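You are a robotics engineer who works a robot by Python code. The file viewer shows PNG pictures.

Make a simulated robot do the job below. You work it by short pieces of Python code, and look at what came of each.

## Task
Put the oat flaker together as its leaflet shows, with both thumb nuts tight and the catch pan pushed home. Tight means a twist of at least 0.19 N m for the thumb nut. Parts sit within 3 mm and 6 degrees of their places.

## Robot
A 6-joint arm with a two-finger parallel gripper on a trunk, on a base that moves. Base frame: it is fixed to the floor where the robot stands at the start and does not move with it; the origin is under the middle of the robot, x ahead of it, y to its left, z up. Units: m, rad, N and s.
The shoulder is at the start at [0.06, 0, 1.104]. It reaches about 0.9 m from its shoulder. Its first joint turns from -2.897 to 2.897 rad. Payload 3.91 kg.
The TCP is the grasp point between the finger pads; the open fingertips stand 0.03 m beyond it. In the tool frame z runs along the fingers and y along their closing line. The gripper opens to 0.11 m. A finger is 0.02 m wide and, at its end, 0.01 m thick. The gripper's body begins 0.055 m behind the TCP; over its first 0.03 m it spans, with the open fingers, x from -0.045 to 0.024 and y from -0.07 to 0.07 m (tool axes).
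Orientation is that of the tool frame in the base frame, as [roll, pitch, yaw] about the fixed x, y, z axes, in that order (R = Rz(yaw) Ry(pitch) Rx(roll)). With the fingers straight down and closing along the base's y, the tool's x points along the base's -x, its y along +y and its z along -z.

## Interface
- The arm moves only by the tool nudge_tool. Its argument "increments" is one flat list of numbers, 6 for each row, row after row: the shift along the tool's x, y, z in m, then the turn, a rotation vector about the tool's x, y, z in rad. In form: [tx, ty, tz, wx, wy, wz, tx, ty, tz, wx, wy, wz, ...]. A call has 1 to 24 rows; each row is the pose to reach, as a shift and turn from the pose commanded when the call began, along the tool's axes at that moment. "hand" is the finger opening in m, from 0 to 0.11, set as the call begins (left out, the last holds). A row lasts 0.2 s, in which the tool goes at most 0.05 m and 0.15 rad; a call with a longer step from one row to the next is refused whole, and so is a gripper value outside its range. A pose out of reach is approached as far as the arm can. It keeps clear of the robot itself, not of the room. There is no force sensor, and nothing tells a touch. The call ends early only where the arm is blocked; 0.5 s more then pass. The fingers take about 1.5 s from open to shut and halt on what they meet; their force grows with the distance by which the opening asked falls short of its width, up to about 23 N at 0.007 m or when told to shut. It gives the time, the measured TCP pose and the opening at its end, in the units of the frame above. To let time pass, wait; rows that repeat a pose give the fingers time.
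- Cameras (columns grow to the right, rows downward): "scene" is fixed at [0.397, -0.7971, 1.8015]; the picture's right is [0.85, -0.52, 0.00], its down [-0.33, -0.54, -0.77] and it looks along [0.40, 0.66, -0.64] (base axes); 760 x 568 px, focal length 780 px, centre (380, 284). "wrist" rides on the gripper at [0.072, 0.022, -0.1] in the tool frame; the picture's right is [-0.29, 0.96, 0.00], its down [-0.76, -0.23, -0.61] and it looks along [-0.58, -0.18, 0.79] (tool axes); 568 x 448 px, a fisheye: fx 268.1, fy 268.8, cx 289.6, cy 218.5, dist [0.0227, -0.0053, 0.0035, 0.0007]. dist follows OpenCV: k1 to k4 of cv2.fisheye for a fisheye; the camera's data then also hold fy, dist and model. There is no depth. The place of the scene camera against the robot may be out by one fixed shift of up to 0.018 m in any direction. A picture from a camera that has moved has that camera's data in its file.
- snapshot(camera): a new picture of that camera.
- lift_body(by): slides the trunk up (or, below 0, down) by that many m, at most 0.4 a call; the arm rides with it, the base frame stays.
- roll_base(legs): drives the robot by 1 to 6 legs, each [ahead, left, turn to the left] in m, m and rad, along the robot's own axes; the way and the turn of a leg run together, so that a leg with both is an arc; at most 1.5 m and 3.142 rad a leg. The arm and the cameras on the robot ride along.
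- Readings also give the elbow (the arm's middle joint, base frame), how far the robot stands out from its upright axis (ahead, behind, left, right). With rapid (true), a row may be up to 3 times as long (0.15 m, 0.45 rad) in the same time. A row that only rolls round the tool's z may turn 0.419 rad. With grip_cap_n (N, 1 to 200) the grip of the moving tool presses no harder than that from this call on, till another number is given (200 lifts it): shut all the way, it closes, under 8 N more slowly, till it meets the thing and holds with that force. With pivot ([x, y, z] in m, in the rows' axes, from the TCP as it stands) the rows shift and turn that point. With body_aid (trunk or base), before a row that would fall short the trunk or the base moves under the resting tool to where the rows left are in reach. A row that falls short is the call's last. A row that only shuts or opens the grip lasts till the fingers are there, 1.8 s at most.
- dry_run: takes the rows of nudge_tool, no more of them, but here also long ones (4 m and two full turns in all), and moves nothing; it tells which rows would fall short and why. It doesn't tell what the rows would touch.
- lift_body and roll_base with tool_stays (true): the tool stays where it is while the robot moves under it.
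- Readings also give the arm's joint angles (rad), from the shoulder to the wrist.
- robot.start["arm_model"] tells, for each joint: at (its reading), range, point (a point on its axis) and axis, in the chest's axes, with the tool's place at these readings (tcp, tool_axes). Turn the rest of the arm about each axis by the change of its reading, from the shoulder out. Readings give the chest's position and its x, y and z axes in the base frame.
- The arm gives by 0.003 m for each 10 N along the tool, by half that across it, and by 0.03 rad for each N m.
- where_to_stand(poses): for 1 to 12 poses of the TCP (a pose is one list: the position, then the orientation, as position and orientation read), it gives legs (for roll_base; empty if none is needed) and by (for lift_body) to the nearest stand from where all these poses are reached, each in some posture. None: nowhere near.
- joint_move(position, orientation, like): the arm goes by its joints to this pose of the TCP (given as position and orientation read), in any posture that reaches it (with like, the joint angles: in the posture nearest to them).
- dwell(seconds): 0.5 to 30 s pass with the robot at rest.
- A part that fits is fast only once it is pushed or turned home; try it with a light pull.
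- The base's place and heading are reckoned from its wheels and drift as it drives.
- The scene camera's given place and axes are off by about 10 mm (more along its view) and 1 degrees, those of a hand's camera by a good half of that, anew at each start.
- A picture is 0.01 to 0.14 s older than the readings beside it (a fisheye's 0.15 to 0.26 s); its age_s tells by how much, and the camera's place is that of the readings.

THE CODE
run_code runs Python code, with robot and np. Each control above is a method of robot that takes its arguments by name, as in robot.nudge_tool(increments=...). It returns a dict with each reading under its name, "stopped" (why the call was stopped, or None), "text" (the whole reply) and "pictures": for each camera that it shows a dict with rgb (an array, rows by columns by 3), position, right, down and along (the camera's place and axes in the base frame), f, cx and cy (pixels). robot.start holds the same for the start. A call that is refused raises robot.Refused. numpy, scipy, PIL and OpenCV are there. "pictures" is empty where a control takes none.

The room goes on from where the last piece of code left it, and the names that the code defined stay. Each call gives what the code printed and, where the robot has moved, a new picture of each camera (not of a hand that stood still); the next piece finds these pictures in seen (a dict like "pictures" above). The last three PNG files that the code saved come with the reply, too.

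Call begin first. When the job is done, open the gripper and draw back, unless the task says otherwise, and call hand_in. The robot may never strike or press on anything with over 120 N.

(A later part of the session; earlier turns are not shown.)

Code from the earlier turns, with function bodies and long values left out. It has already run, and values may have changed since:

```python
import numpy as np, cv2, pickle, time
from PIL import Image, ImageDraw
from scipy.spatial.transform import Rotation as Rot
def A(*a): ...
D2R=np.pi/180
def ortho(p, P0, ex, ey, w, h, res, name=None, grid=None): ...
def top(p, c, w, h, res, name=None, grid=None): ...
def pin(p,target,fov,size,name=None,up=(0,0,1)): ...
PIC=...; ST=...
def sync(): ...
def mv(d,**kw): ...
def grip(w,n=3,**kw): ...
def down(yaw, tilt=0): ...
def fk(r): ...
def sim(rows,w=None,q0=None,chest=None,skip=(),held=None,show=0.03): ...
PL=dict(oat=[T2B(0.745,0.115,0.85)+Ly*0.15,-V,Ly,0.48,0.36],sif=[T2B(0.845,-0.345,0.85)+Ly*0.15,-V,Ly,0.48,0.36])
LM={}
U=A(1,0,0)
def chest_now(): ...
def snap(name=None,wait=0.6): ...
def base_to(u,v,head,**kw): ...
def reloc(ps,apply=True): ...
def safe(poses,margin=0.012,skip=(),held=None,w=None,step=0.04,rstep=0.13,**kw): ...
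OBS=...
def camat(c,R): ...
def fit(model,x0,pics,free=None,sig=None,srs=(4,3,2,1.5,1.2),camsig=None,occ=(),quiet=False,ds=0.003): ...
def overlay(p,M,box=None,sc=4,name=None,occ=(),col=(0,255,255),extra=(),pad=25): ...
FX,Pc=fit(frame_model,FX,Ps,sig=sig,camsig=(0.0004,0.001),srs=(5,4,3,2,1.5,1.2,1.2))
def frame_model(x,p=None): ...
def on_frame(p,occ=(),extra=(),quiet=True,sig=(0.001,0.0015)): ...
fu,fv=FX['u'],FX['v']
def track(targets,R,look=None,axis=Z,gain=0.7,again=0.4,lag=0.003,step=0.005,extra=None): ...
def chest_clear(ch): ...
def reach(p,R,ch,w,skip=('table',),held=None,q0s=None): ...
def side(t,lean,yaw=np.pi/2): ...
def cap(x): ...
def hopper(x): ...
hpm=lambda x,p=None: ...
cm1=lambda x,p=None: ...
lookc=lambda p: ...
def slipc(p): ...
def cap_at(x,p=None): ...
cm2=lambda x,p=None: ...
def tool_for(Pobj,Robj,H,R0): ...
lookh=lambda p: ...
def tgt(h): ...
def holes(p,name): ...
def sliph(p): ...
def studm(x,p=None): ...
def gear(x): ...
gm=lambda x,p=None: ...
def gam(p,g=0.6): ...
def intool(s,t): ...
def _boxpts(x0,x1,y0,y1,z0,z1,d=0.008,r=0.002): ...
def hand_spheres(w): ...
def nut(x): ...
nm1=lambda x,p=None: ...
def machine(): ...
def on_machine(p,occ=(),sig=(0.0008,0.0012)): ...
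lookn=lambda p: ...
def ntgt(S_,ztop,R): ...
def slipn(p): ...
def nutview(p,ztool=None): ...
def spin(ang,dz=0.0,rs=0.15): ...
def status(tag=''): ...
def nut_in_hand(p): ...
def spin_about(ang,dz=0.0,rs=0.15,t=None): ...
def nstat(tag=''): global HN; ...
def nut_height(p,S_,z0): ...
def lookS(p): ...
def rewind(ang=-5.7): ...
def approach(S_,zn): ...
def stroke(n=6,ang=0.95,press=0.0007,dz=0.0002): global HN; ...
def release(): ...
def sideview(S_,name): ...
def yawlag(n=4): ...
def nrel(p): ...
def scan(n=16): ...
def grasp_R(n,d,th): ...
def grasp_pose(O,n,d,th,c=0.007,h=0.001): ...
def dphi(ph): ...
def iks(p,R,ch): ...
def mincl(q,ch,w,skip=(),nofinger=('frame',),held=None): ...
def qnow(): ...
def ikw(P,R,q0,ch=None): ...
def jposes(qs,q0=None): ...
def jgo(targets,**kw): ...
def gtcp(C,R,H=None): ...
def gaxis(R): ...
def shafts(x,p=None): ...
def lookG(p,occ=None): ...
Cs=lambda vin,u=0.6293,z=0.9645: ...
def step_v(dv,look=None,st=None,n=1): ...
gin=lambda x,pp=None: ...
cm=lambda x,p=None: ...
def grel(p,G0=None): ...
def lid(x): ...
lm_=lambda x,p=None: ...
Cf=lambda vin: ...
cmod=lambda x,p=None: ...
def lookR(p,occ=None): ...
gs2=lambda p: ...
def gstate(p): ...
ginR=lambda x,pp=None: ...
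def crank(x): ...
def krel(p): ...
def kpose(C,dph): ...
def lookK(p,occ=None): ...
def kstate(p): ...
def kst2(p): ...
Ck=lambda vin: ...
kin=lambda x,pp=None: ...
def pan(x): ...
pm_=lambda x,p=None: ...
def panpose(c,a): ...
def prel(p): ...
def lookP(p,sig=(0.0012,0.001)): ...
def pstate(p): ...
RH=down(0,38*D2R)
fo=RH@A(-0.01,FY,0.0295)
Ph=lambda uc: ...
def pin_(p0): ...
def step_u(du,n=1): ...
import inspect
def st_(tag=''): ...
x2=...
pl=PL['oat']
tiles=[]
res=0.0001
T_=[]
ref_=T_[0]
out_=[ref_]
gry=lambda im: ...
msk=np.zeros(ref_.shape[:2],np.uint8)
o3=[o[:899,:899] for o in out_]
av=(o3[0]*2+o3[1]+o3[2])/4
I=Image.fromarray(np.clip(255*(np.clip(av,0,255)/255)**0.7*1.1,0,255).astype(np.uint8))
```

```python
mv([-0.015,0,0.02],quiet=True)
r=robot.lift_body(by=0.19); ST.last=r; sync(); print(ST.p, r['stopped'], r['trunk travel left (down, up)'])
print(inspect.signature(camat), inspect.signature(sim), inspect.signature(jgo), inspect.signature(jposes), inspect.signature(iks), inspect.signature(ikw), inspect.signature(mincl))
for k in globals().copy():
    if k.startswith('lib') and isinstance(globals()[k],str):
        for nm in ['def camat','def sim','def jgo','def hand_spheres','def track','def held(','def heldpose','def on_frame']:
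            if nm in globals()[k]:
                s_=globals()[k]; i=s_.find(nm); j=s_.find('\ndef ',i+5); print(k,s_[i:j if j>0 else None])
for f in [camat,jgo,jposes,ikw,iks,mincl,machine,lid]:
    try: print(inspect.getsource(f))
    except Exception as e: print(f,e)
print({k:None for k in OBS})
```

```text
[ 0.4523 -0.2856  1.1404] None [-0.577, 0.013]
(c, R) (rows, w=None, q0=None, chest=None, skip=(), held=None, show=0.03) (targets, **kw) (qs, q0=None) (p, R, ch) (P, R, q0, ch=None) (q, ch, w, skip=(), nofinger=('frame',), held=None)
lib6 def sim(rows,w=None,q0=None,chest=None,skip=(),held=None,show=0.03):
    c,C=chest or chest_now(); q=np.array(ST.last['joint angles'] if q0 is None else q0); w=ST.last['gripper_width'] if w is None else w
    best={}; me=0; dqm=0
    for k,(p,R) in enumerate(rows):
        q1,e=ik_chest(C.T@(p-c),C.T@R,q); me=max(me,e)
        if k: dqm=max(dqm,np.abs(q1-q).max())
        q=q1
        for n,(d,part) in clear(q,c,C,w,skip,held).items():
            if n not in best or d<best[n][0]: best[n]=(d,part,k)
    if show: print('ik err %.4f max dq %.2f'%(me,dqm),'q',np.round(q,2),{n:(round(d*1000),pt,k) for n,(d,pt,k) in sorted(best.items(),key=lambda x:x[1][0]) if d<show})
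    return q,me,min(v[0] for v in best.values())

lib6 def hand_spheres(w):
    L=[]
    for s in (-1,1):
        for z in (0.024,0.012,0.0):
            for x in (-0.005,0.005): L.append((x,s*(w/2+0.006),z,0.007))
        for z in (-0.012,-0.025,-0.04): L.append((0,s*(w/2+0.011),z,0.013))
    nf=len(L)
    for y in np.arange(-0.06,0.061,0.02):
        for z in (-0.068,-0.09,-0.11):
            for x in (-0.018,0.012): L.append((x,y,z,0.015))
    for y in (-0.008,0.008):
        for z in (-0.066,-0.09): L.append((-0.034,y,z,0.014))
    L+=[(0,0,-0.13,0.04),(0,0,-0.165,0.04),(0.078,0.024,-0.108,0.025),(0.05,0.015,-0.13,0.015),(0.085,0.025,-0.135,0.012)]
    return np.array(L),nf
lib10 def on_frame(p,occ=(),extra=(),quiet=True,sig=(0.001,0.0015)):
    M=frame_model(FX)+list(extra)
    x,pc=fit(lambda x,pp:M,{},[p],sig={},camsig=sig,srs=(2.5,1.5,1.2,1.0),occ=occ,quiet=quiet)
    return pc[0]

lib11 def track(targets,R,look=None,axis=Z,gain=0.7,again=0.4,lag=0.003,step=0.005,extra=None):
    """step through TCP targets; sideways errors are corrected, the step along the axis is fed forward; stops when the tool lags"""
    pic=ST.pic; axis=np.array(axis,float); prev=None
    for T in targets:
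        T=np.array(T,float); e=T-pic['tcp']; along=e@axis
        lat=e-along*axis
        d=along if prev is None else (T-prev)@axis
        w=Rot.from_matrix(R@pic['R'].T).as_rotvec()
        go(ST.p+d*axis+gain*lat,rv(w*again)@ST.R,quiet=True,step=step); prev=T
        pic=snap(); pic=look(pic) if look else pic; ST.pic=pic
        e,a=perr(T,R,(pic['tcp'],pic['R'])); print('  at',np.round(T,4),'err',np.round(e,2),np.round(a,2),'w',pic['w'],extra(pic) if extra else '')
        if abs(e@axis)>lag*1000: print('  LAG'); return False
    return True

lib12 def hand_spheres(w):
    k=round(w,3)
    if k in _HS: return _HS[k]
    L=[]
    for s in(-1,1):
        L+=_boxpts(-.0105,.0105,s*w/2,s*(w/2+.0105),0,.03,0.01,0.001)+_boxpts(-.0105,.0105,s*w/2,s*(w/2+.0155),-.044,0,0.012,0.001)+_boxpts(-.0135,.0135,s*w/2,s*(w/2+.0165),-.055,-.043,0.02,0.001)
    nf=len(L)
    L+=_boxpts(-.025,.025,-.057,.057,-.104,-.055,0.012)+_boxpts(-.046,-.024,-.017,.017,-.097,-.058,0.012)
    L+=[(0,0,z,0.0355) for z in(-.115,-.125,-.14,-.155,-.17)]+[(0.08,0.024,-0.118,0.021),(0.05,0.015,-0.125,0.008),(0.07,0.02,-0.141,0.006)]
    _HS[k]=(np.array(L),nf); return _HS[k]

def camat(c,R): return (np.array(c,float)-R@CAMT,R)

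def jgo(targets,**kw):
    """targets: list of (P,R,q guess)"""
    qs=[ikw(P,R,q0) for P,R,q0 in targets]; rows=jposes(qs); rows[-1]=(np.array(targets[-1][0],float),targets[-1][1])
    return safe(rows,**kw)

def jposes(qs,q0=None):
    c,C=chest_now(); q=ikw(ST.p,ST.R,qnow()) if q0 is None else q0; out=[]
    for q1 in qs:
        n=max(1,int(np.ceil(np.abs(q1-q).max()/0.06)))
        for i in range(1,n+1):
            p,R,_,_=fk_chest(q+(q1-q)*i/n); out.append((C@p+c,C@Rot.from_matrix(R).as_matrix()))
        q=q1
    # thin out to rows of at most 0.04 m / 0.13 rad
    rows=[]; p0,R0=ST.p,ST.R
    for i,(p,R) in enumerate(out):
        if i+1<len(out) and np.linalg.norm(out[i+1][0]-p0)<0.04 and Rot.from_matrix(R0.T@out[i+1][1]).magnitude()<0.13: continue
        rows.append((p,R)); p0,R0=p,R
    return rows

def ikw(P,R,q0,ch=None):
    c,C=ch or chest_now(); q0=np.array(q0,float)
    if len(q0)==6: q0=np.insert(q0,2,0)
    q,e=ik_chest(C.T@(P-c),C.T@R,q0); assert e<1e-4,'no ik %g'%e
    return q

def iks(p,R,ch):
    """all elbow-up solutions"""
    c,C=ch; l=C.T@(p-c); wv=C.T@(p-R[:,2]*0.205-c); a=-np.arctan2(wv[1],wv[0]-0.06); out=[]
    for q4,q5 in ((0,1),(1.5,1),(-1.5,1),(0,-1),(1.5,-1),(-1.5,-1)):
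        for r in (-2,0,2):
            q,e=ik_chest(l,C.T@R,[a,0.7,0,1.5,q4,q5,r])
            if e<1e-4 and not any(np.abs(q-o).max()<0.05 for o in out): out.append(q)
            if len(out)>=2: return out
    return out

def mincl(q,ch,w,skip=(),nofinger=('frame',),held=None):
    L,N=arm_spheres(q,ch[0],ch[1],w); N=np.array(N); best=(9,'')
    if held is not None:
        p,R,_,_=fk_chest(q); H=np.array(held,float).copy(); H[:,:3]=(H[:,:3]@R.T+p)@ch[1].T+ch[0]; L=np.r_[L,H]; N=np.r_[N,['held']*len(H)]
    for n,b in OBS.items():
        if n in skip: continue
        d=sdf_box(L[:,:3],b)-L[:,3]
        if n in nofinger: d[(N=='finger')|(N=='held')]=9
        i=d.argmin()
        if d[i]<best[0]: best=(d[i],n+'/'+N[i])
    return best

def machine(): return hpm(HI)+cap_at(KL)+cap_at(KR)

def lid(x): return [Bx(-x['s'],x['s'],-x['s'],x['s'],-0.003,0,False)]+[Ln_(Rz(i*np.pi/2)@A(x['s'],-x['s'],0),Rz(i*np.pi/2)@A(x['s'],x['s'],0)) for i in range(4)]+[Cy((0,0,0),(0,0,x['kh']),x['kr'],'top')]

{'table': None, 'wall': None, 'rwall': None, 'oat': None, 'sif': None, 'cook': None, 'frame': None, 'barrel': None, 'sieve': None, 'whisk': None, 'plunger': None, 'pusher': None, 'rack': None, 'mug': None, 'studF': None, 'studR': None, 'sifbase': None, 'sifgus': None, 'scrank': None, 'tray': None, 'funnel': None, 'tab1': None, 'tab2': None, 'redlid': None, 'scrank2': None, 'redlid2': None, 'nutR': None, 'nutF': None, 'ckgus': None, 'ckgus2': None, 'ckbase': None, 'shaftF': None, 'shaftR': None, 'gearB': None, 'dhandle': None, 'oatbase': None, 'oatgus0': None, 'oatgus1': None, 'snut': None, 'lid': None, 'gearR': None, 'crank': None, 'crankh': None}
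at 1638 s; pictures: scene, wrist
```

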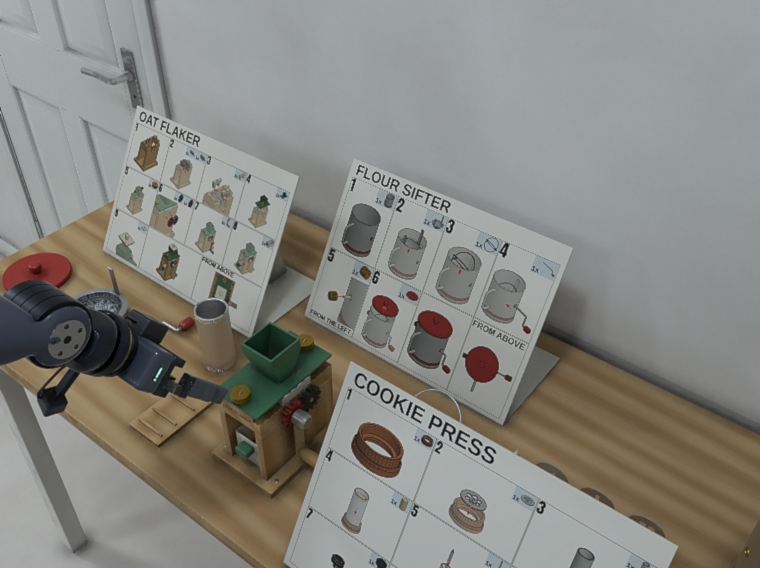

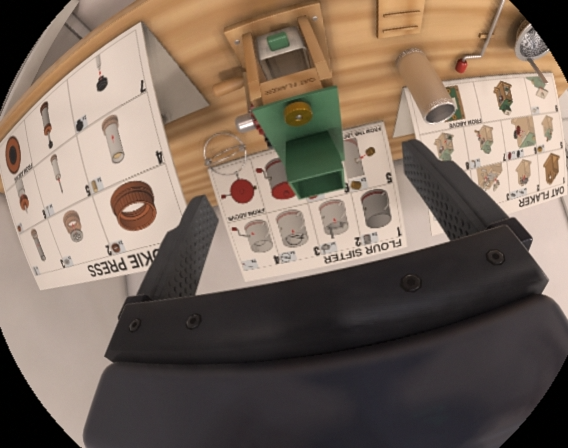

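```python
grip(0.02,n=5)
Rt=down(np.pi/2,0); Pt,_=camat((0.527,fv,1.11),Rt); print(Pt)
_=safe([(A(0.47,-0.24,1.16),down(0,0)),(A(Pt[0],Pt[1],1.16),Rt),(Pt,Rt)],margin=0.012)
p=snap('tv1'); g=dict(x2)
p=on_frame(gam(p,0.8),occ=pm_(g),extra=machine(),sig=(0.002,0.003)); PIC['tv1f']=p; print(p['position'])
top(p,(0.535,fv,0.903),0.14,0.08,0.000125,'a.png',0.005)
overlay(p,pm_(g),sc=6,name='b.png',occ=frame_model(FX)+machine(),extra=frame_model(FX)+machine(),pad=70)
```

```text
t 1639.9 p [ 0.4525 -0.285   1.1409] err mm [0.2 0.5 0.5] deg [ 0.2 -0.3  0.1] w 0.0207 q [-0.01  0.23  0.    1.86 -0.    0.38  0.01] 
[ 0.5408 -0.2151  1.0124]
ik err 0.0000 max dq 0.17 q [-0.13  0.88  0.    1.13  0.    1.13 -1.44] {'frame': (17, 'finger', 22), 'funnel': (17, 'hand', 22)}
 t 1645.0 p [ 0.541  -0.2123  1.0117] err mm [ 0.2  2.8 -0.7] deg [ 0.1 -0.2  0.1] w 0.0207 q [-0.14  0.88  0.    1.14  0.    1.12 -1.44] 
[ 0.527  -0.2839  1.1073]
at 1646 s; pictures: scene, wrist, a.png, b.png
```

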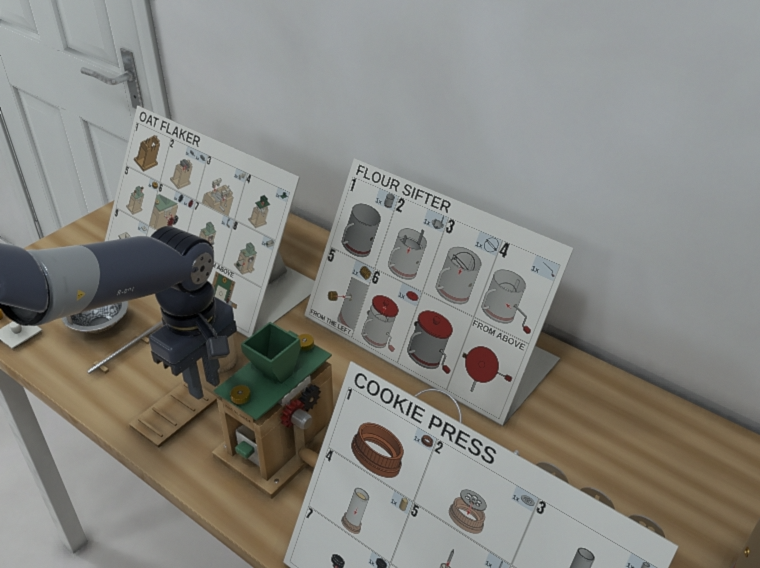

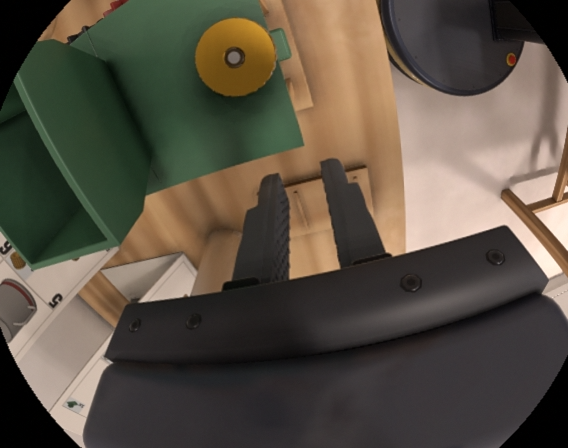

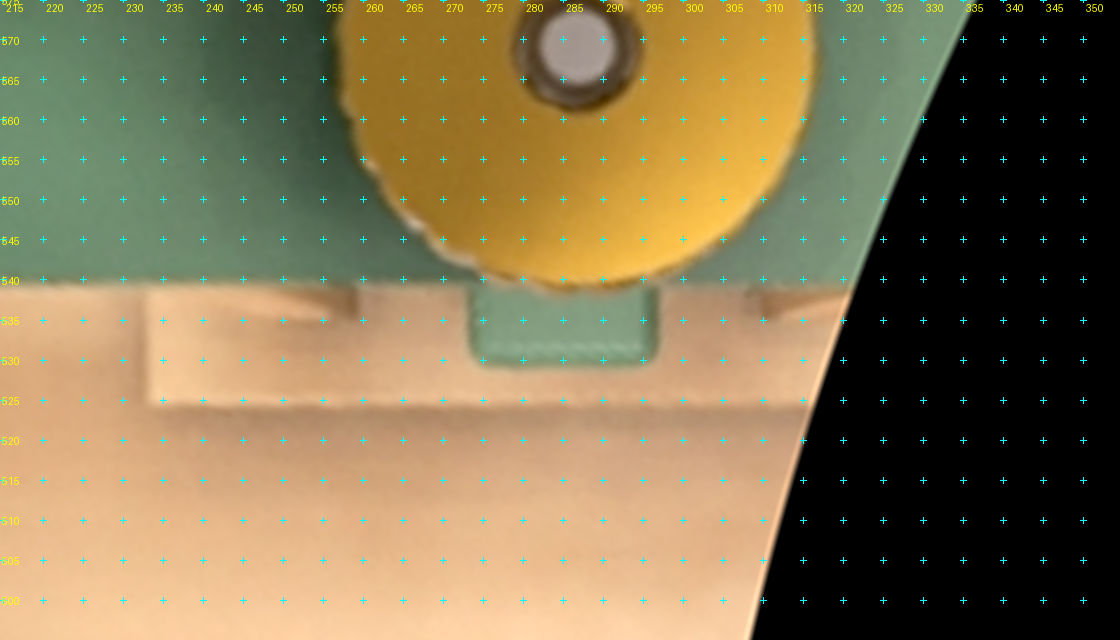

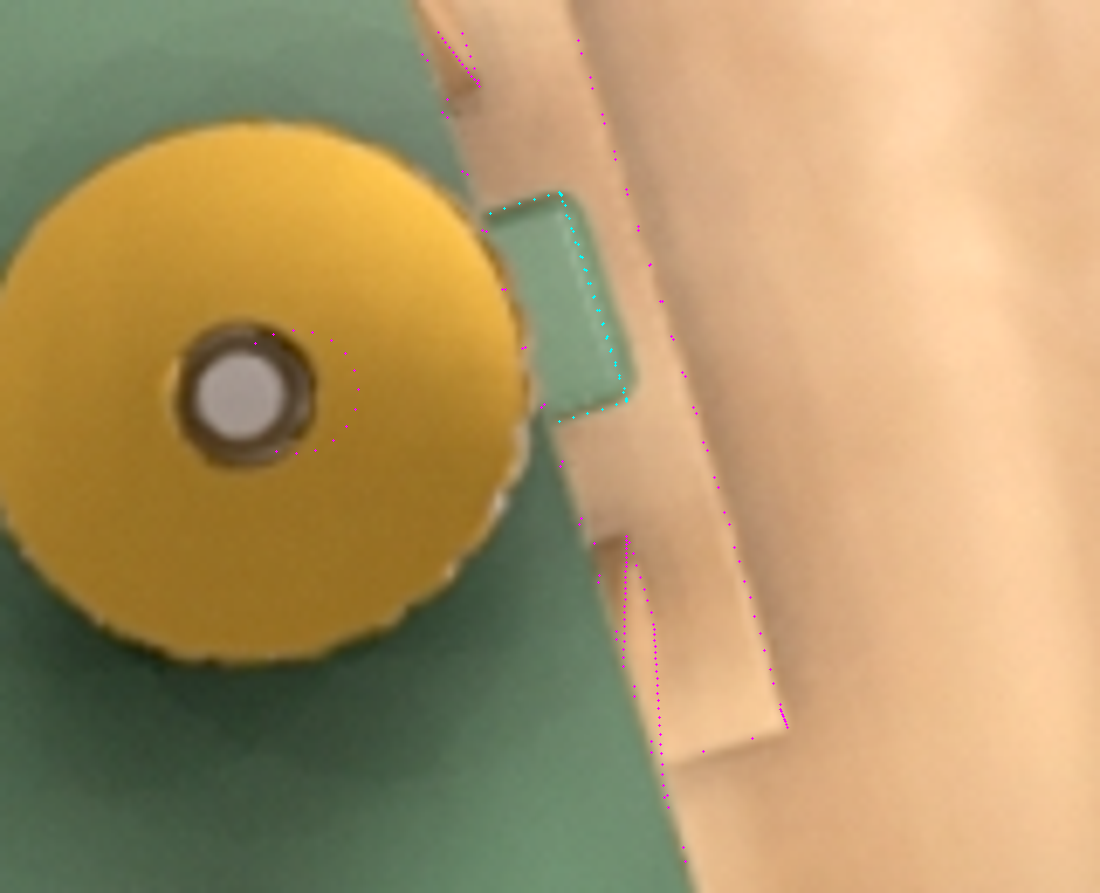

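```python
_=safe([(A(Pt[0],Pt[1],1.16),Rt),(A(0.46,-0.24,1.26),down(0,0.1))],margin=0.012)
grip(0.11,n=6)
base_to(0.16,-0.16,0)
_=safe([(A(0.62,-0.05,1.26),down(0,0.1))],margin=0.012)
reloc([snap('b7')])
```

```text
ik err 0.0000 max dq 0.12 q [-0.11  0.39  0.    1.15 -0.01  1.5   0.11] {'frame': (25, 'finger', 0)}
 t 1649.4 p [ 0.4602 -0.2414  1.2607] err mm [ 0.2 -1.4  0.7] deg [ 0.1 -0.4 -0.2] w 0.0207 q [-0.11  0.39  0.    1.15 -0.01  1.5   0.11] 
 t 1651.7 p [ 0.4602 -0.2409  1.2609] err mm [ 0.2 -0.9  0.9] deg [ 0.  -0.3 -0.2] w 0.1099 q [-0.11  0.39  0.    1.15 -0.01  1.5   0.11] 
base [ 0.1714 -0.1574  0.007 ] tcp [ 0.6942 -0.1077  1.2613] None t 1653.7
ik err 0.0000 max dq 0.07 q [-0.28  0.22  0.    1.36 -0.03  1.47  0.28] {}
 t 1654.7 p [ 0.6195 -0.0502  1.2601] err mm [-0.5 -0.2  0.1] deg [-0.1 -0.4  0. ] w 0.1099 q [-0.28  0.21  0.    1.37 -0.03  1.46  0.28] 
reloc mm [-0.4676 -2.5451] deg 0.06445060193564409 n [78] med px 0.1324631040070443
at 1655 s; pictures: scene, wrist
```

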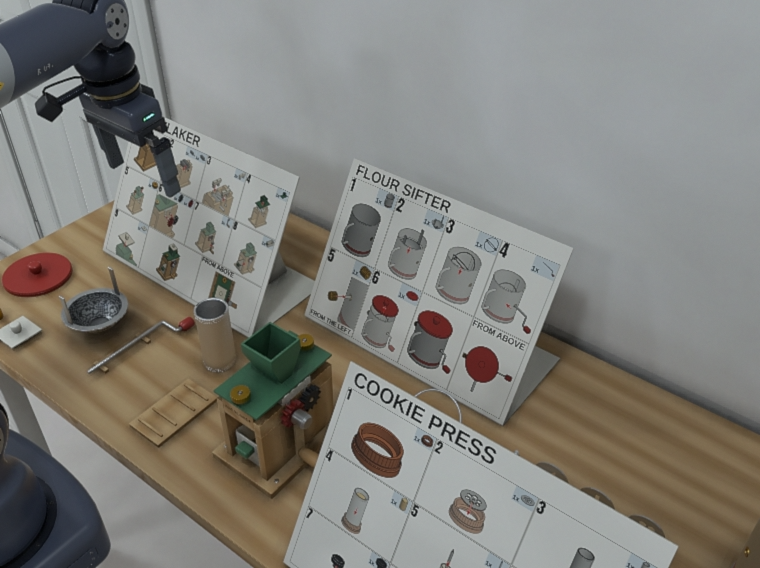

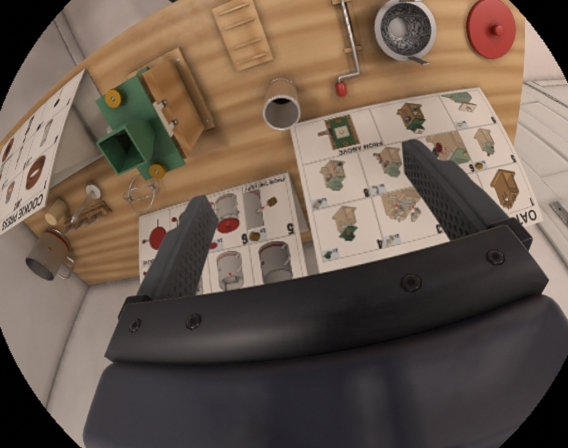

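```python
grip(0.0,n=8)
ch=chest_now()
for yw in(90,105,120):
  for cu,cz in((0.745,1.10),(0.745,1.07),(0.76,1.10),(0.735,1.07)):
    R_=down(yw*D2R,0); P_,_=camat((cu,fv+0.005,cz),R_)
    qs=iks(P_,R_,ch)
    print(yw,cu,cz,np.round(P_,3),[(np.round(q,2).tolist(),mincl(q,ch,0.0,nofinger=())) for q in qs[:1]])
```

```text
t 1658.4 p [ 0.6194 -0.0536  1.2605] err mm [-0.1 -1.1  0.5] deg [ 0.1 -0.   0.1] w 0.0 q [-0.27  0.22  0.    1.36 -0.03  1.47  0.28] 
90 0.745 1.1 [ 0.759 -0.21   1.002] [([0.1, 0.85, 0.0, 1.23, 0.0, 1.06, -1.67], (np.float64(0.057310789289635074), 'nutR/hand'))]
90 0.745 1.07 [ 0.759 -0.21   0.972] [([0.1, 0.9, 0.0, 1.24, 0.0, 1.0, -1.67], (np.float64(0.03041224657051663), 'frame/hand'))]
90 0.76 1.1 [ 0.774 -0.21   1.002] [([0.1, 0.89, 0.0, 1.16, 0.0, 1.09, -1.67], (np.float64(0.06257544265092829), 'nutR/hand'))]
90 0.735 1.07 [ 0.749 -0.21   0.972] [([0.1, 0.88, 0.0, 1.29, 0.0, 0.98, -1.67], (np.float64(0.027321299961603353), 'frame/hand'))]
105 0.745 1.1 [ 0.74  -0.209  1.002] [([0.1, 0.81, 0.0, 1.31, 0.0, 1.02, -1.93], (np.float64(0.04365711263315882), 'frame/finger'))]
105 0.745 1.07 [ 0.74  -0.209  0.972] [([0.1, 0.86, 0.0, 1.32, 0.0, 0.96, -1.93], (np.float64(0.025681186556983024), 'frame/hand'))]
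105 0.76 1.1 [ 0.755 -0.209  1.002] [([0.1, 0.84, 0.0, 1.24, 0.0, 1.05, -1.93], (np.float64(0.051589250133482464), 'nutR/hand'))]
105 0.735 1.07 [ 0.73  -0.209  0.972] [([0.1, 0.84, 0.0, 1.36, 0.0, 0.94, -1.93], (np.float64(0.025400000774592757), 'frame/hand'))]
120 0.745 1.1 [ 0.722 -0.213  1.002] [([0.11, 0.77, 0.0, 1.38, 0.0, 0.99, -2.2], (np.float64(0.028108794027802277), 'frame/finger'))]
120 0.745 1.07 [ 0.722 -0.213  0.972] [([0.11, 0.82, 0.0, 1.39, 0.0, 0.92, -2.2], (np.float64(0.015337509172884326), 'nutR/hand'))]
120 0.76 1.1 [ 0.737 -0.213  1.002] [([0.11, 0.8, 0.0, 1.32, 0.0, 1.02, -2.2], (np.float64(0.041133521379655945), 'frame/finger'))]
120 0.735 1.07 [ 0.712 -0.213  0.972] [([0.12, 0.8, 0.0, 1.43, 0.0, 0.9, -2.21], (np.float64(0.015337509890960615), 'nutR/hand'))]
at 1658 s; pictures: scene, wrist
```

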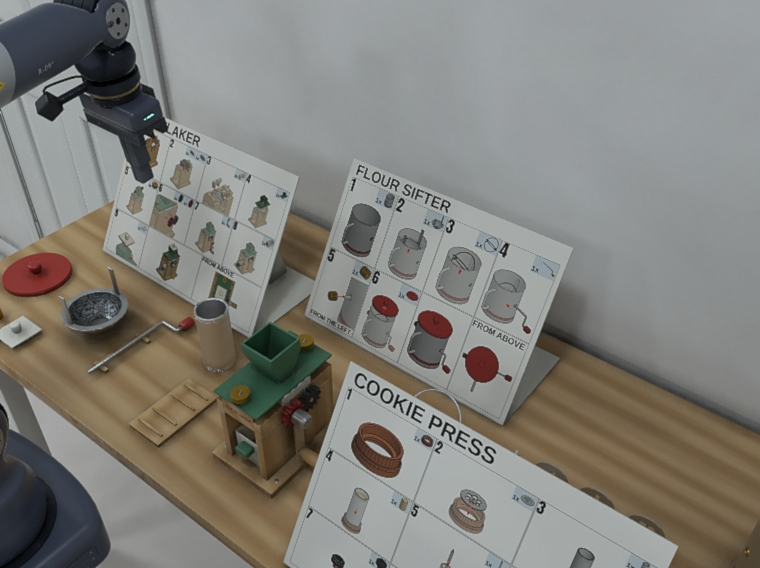

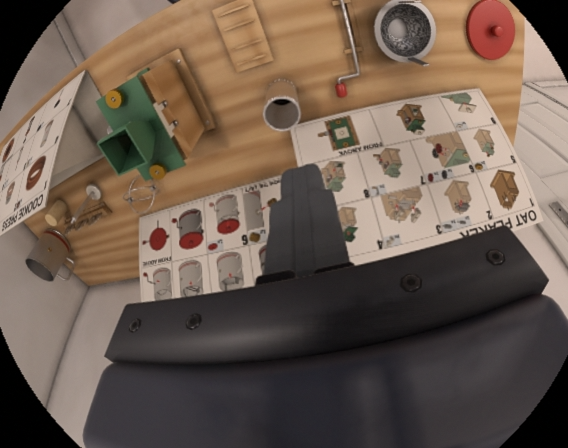

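```python
R_=down(105*D2R,0); P_,_=camat((0.76,fv+0.005,1.07),R_)
_=safe([(A(0.72,-0.19,1.22),R_),(A(P_[0],P_[1],1.10),R_),(P_,R_)],margin=0.015)
p=snap('rv1'); g=dict(x2,u=0.6140,hl=0.020)
p=on_frame(gam(p,0.8),occ=pm_(g),extra=machine(),sig=(0.002,0.003)); PIC['rv1f']=p; print(p['position'])
overlay(p,pm_(g),sc=6,name='b.png',occ=frame_model(FX)+machine(),extra=frame_model(FX)+machine(),pad=50)
pin(p,(0.68,fv,0.89),32,(1000,1000),'a.png',up=(0,0,1))
```

```text
ik err 0.0000 max dq 0.15 q [ 0.1   0.89  0.    1.26  0.    0.99 -1.93] {}
 t 1663.9 p [ 0.7562 -0.21    0.9721] err mm [ 0.8 -1.1 -0.3] deg [-0.1 -0.1  0.1] w 0.0 q [ 0.1   0.89  0.    1.26 -0.    0.99 -1.93] 
[ 0.7603 -0.2791  1.0695]
at 1665 s; pictures: scene, wrist, b.png, a.png
```

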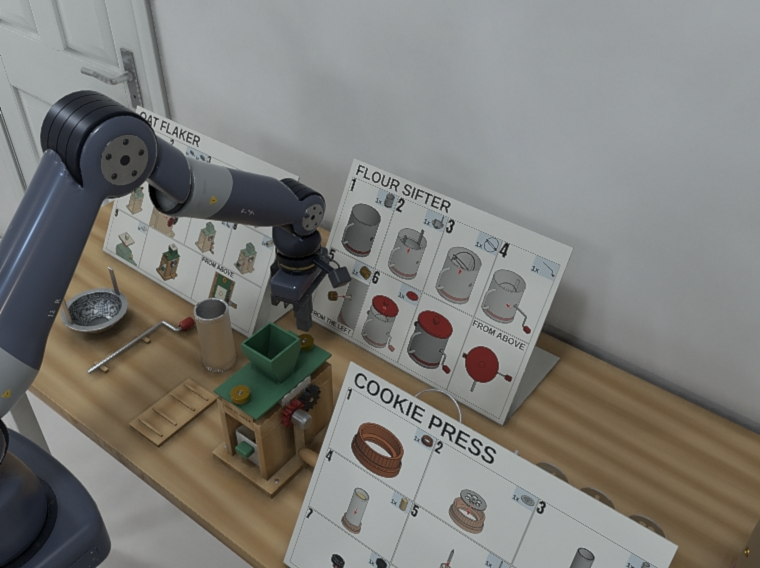

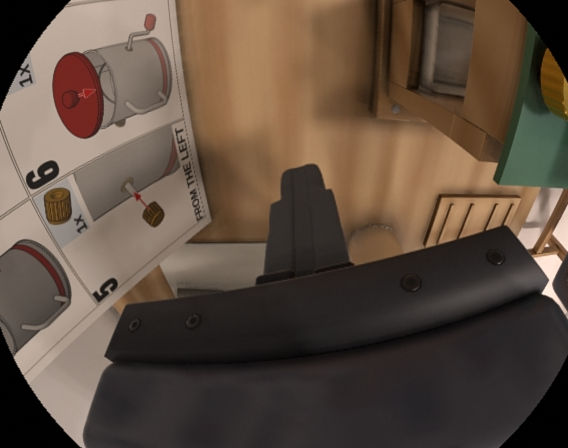

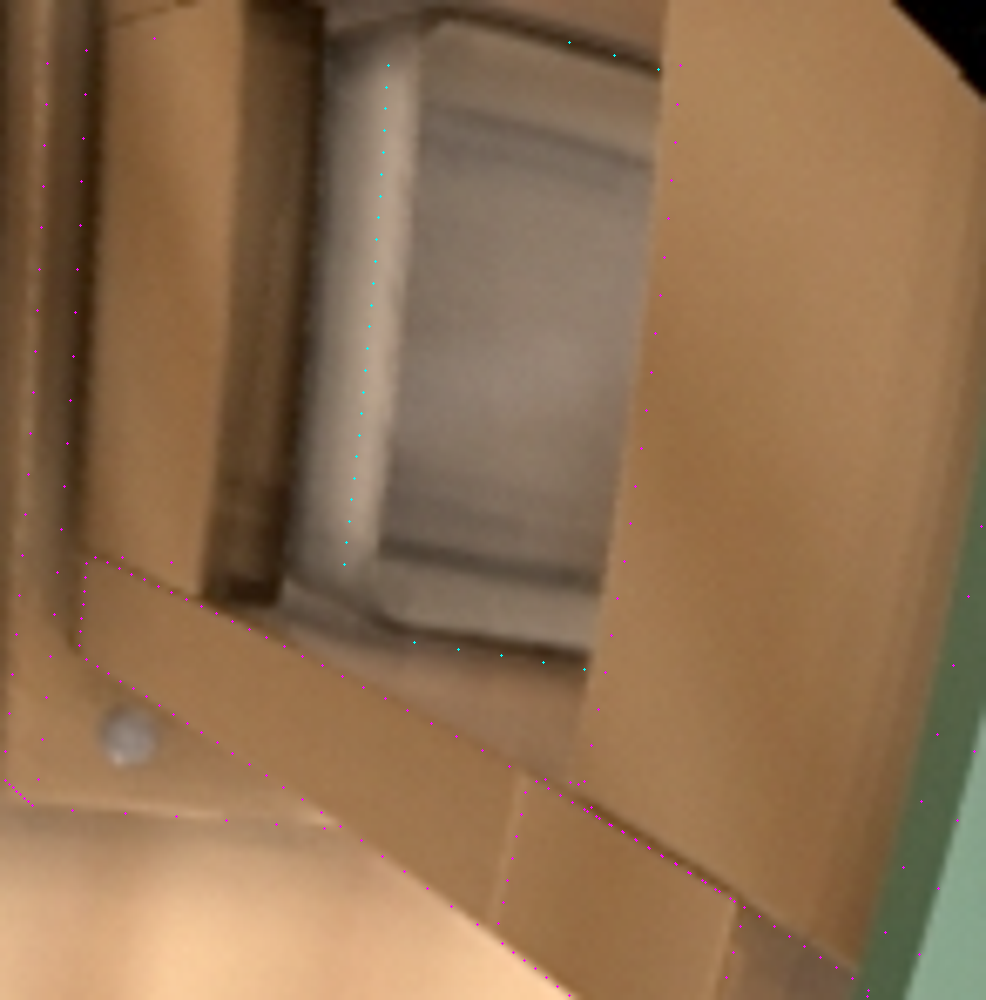

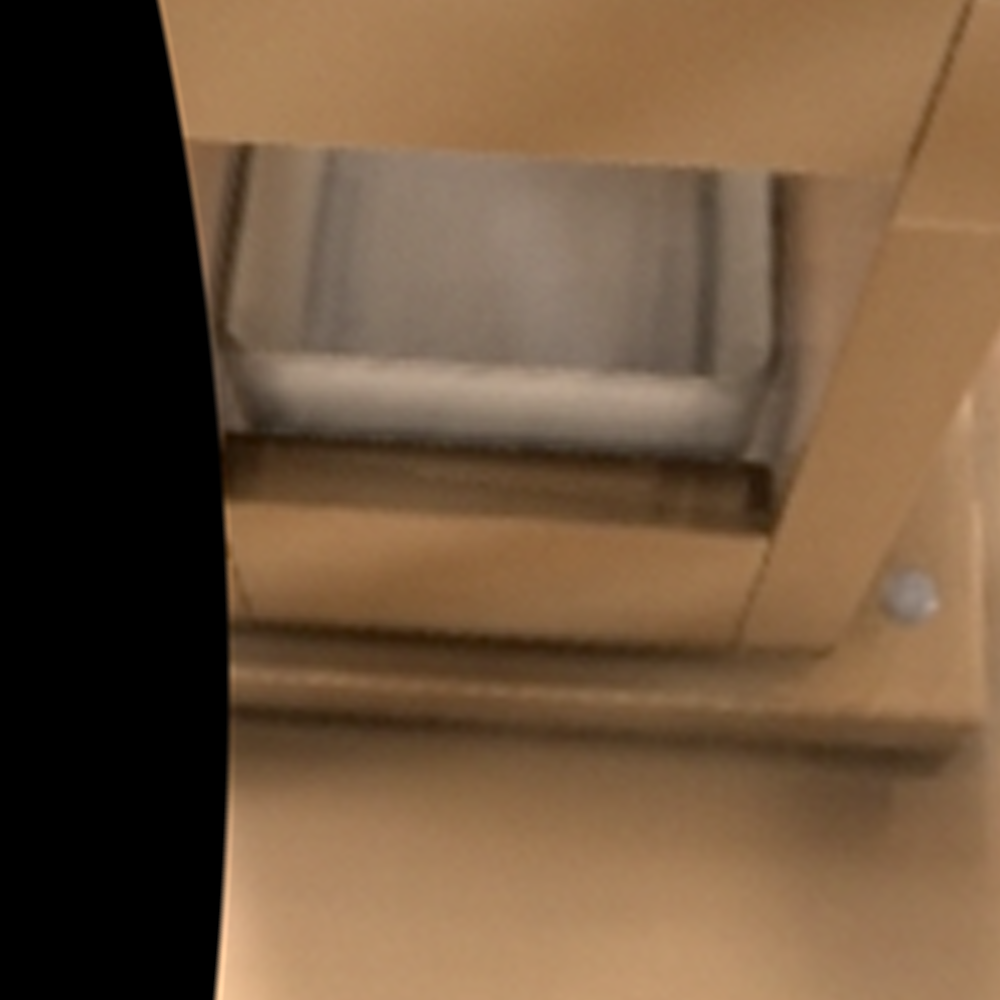

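```python
_=safe([(A(P_[0],P_[1],1.12),R_),(A(0.70,-0.17,1.24),R_),(A(0.66,-0.14,1.27),down(0,0.1))],margin=0.015)
base_to(-0.065,-0.287,0)
_=safe([(A(0.44,-0.2845,1.20),down(0,0.3)),(A(0.445,-0.2845,1.14),RH)],margin=0.015)
grip(0.11,n=8)
p=snap('b8'); reloc([p])
```

```text
ik err 0.0000 max dq 0.13 q [-0.05  0.28  0.    1.26 -0.    1.5   0.05] {}
 t 1669.6 p [ 0.6612 -0.1399  1.2705] err mm [1.2 0.1 0.5] deg [-0.2 -0.1 -0. ] w 0.0 q [-0.04  0.29  0.    1.25 -0.01  1.51  0.05] 
base [-0.07   -0.2887  0.0001] tcp [ 0.4218 -0.2648  1.2701] None t 1671.6
ik err 0.0000 max dq 0.24 q [ 0.    0.23  0.    1.87 -0.    0.38  0.  ] {}
 t 1673.0 p [ 0.4443 -0.2852  1.14  ] err mm [-0.7 -0.7 -0. ] deg [ 0.1 -0.2  0. ] w 0.0 q [ 0.01  0.22  0.    1.87  0.01  0.38 -0.01] 
 t 1676.3 p [ 0.4439 -0.2861  1.1403] err mm [-1.1 -1.6  0.3] deg [-0.1 -0.1  0.1] w 0.1095 q [ 0.01  0.22  0.    1.87  0.    0.38 -0.01] 
reloc mm [-0.3187  2.1882] deg 0.008918897262985287 n [79] med px 0.1267343039352511
at 1677 s; pictures: scene, wrist
```

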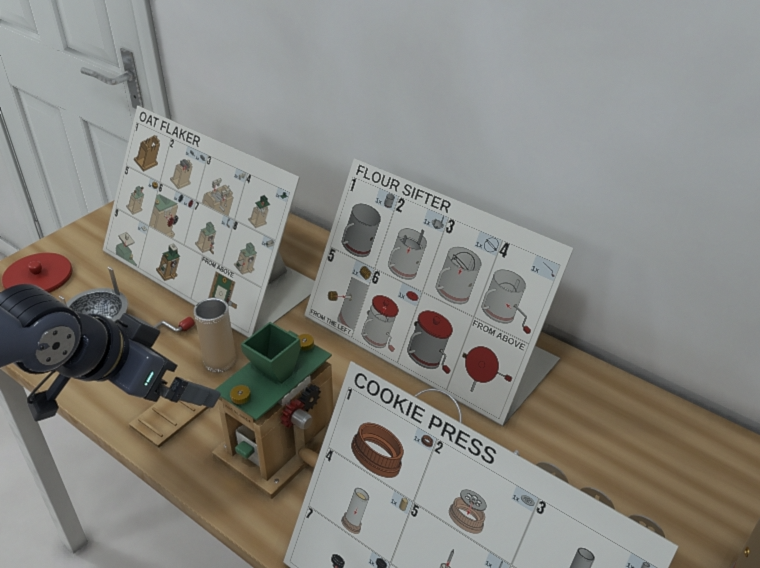

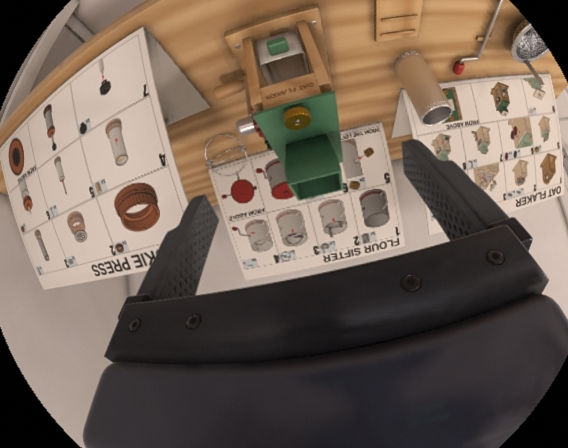

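```python
r=robot.lift_body(by=-0.19); ST.last=r; sync(); print(ST.p,r['stopped'],r['chest position'])
grip(0.031,n=7)
Pg=Ph(0.6143); print('grip pose',Pg,fo, ST.pp['tcp'])
_=safe([(A(Pg[0]-0.035,Pg[1],Pg[2]+0.004),RH)],margin=0.004,skip=('frame',))
gP=dict(x2,u=0.6140,hl=0.020)
def lookH(p): return on_frame(gam(p,0.8),occ=pm_(gP),extra=machine(),sig=(0.001,0.001))
p0=snap(); p=lookH(p0); print(p0['tcp'],p['tcp'],ST.p)
print(lookH(PIC['po2'])['tcp'],PIC['po2']['tcp'],lookH(PIC['now'])['tcp'],PIC['now']['tcp'])
```

```text
[ 0.4441 -0.283   0.9504] None [0.0265, -0.2873, 0.945]
 t 1682.9 p [ 0.4443 -0.2839  0.9494] err mm [ 0.2 -1.  -1. ] deg [-0.   0.1 -0. ] w 0.0318 q [ 0.01  0.23  0.    1.87  0.    0.38 -0.  ] 
grip pose [ 0.5205 -0.2854  0.9181] [ 0.026   0.0007 -0.0171] [ 0.5214 -0.2867  0.9163]
ik err 0.0000 max dq 0.07 q [ 0.01  0.38  0.    1.78  0.01  0.32 -0.02] {}
 t 1683.8 p [ 0.4853 -0.2872  0.9204] err mm [-0.2 -1.8 -1.7] deg [-0.1  0.   0. ] w 0.0318 q [ 0.02  0.38  0.    1.78  0.02  0.32 -0.03] 
[ 0.4856 -0.2868  0.9205] [ 0.4863 -0.2871  0.9204] [ 0.4855 -0.2854  0.9221]
[ 0.4907 -0.2874  0.9209] [ 0.4905 -0.2866  0.9206] [ 0.5188 -0.2858  0.9177] [ 0.5184 -0.2853  0.9182]
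at 1684 s; pictures: scene, wrist
```

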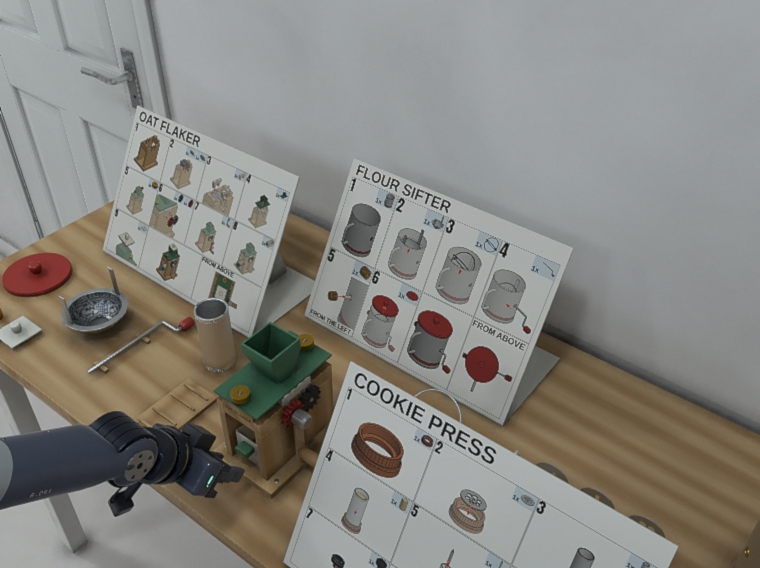

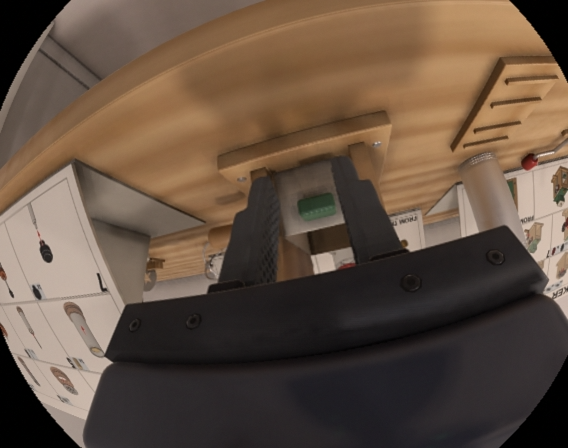

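```python
ST.pic=p
T_=A(0.5200,-0.2858,0.9174)
ok=track([T_-A(0.02,0,0),T_-A(0.01,0,0),T_-A(0.003,0,0),T_],RH,lookH,axis=U)
print(ok, ST.p-snap()['tcp'])
```

```text
at [ 0.5    -0.2858  0.9174] err [-1.08  0.24  1.47] [-0.15  0.    0.13] w 0.0318 
  at [ 0.51   -0.2858  0.9174] err [-0.19  0.09  0.29] [0.24 0.32 0.08] w 0.0318 
  at [ 0.517  -0.2858  0.9174] err [-0.31 -0.6   0.24] [0.23 0.34 0.13] w 0.0318 
  at [ 0.52   -0.2858  0.9174] err [-0.3   1.07  0.89] [-0.22 -0.01 -0.47] w 0.0318 
True [-0.0007  0.0003  0.0003]
at 1691 s; pictures: scene, wrist
```

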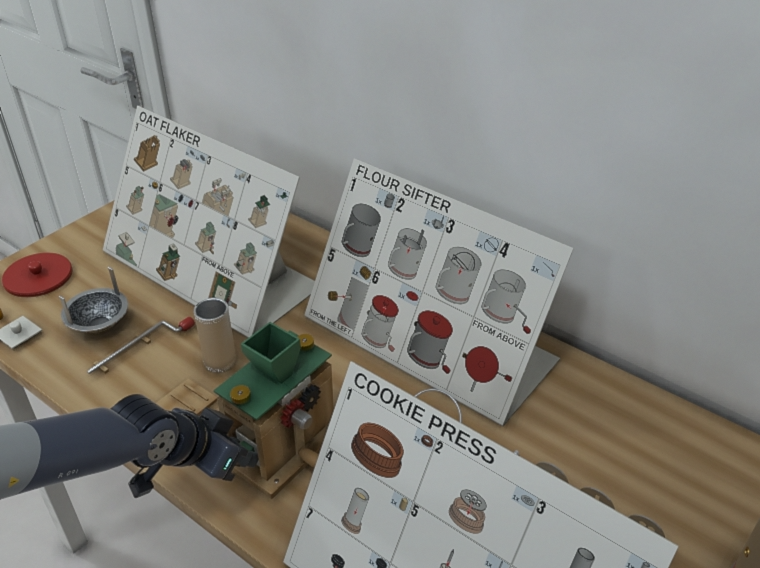

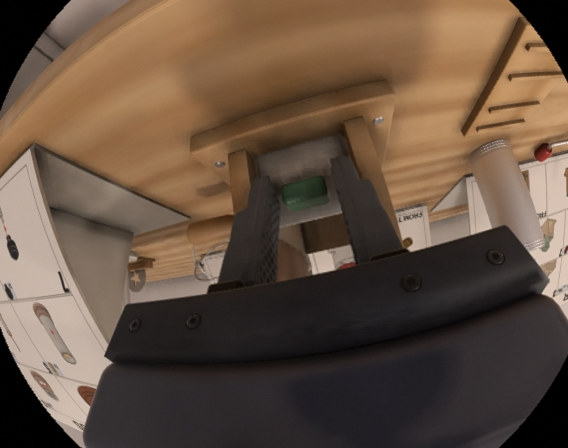

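```python
mv([0,-0.0006,0],quiet=True)
grip(0.0,n=10,grip_cap_n=2.0)
def pst(tag=''):
    p0=snap(); ST.pic=p0
    g=dict(gP,u=ST.pu); p=on_frame(gam(p0,0.8),occ=pm_(g),extra=machine(),sig=(0.001,0.001))
    x,_=fit(pm_,g,[p],sig=dict(u=.003,v=.001,a=.005),srs=(2,1.2,1),occ=frame_model(FX),quiet=True); ST.px=x; ST.pp=p; ST.pu=x['u']
    print(tag,'pan u %.4f dv %.1f'%(x['u'],(x['v']-fv)*1e3),'act',np.round(p0['tcp']*1e3,1),'cmd-act',np.round((ST.p-p0['tcp'])*1e3,1),'rot',np.round(Rot.from_matrix(p0['R']@ST.R.T).as_rotvec()/D2R,2),'w',p0['w'])
ST.pu=0.614; pst('closed')
for i in range(4):
    mv([-0.001,0,0],quiet=True,step=0.002); pst('pull')
```

```text
t 1694.0 p [ 0.5196 -0.2845  0.9178] err mm [ 0.4  0.4 -0.8] deg [ 0.1 -0.1  0.2] w 0.0239 q [ 0.01  0.46  0.    1.68  0.02  0.33 -0.02] 
closed pan u 0.6143 dv 0.3 act [ 519.3 -284.3  917.4] cmd-act [-0.1 -0.6  1.2] rot [ 0.12 -0.12  0.22] w 0.0239
pull pan u 0.6148 dv 0.0 act [ 519.1 -284.3  917.7] cmd-act [-0.9 -0.6  0.9] rot [ 0.12 -0.11  0.22] w 0.0239
pull pan u 0.6137 dv -0.2 act [ 518.2 -284.9  917.6] cmd-act [-1.1 -0.   1. ] rot [ 0.12 -0.05  0.21] w 0.0239
pull pan u 0.6125 dv -0.1 act [ 517.9 -284.8  917.3] cmd-act [-1.8 -0.1  1.2] rot [ 0.13 -0.05  0.25] w 0.0239
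pull pan u 0.6113 dv -0.3 act [ 515.8 -284.8  917.6] cmd-act [-0.6 -0.1  1. ] rot [ 0.07 -0.05  0.25] w 0.0239
at 1699 s; pictures: scene, wrist
```

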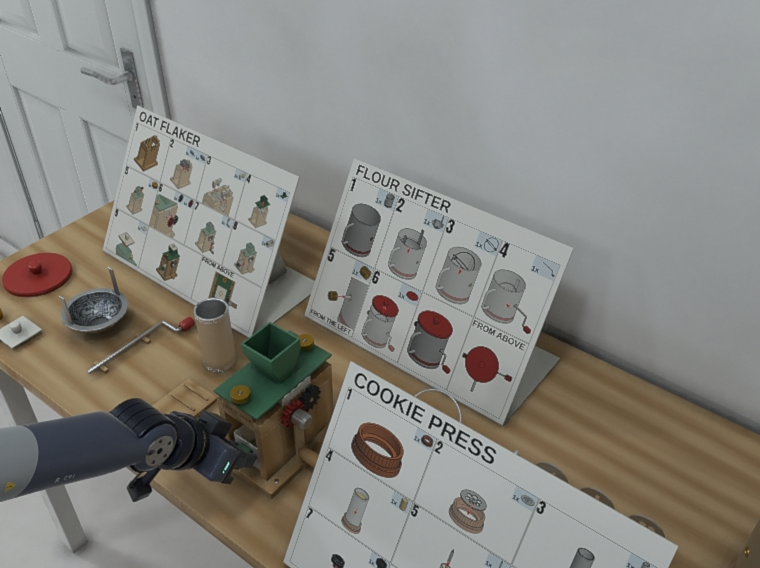

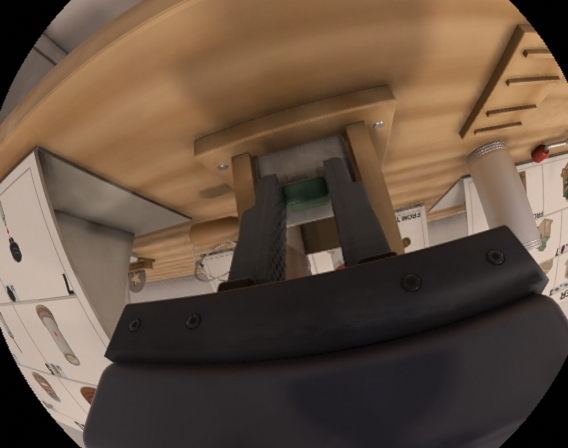

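```python
def pz(tag=''):
    p0=snap(); ST.pic=p0
    g=dict(gP,u=ST.pu,z0=ST.pz); p=on_frame(gam(p0,0.8),occ=pm_(g),extra=machine(),sig=(0.001,0.001))
    x,_=fit(pm_,g,[p],sig=dict(z0=.003,v=.001,a=.005),srs=(3,2,1.2,1),occ=frame_model(FX),quiet=True); ST.px=x; ST.pp=p; ST.pz=x['z0']
    print(tag,'pan z0 %.4f'%x['z0'],'act',np.round(p0['tcp']*1e3,1),'cmd-act',np.round((ST.p-p0['tcp'])*1e3,1),'w',p0['w'])
ST.pz=gP['z0']; pz(); a0=ST.pic
for i in range(4):
    mv([0,0,0.0012],quiet=True,step=0.002); pz('lift')
im=Image.new('RGB',(1400,800))
for i,p in enumerate([a0,ST.pic]): im.paste(Image.fromarray(gam(p,0.7)['rgb']).crop((235,110,375,270)).resize((700,800),Image.BICUBIC),(i*700,0))
im.save('a.png')
```

```text
pan z0 0.8642 act [ 515.8 -284.8  917.5] cmd-act [-0.6 -0.1  1. ] w 0.0239
lift pan z0 0.8642 act [ 515. -285.  918.] cmd-act [0.1 0.1 1.7] w 0.0239
lift pan z0 0.8646 act [ 515.6 -285.6  918.8] cmd-act [-0.5  0.7  2.2] w 0.0239
lift pan z0 0.8649 act [ 515.5 -285.6  919.8] cmd-act [-0.4  0.7  2.4] w 0.0239
lift pan z0 0.8645 act [ 515.5 -285.   922. ] cmd-act [-0.3  0.1  1.4] w 0.0239
at 1704 s; pictures: scene, wrist, a.png
```

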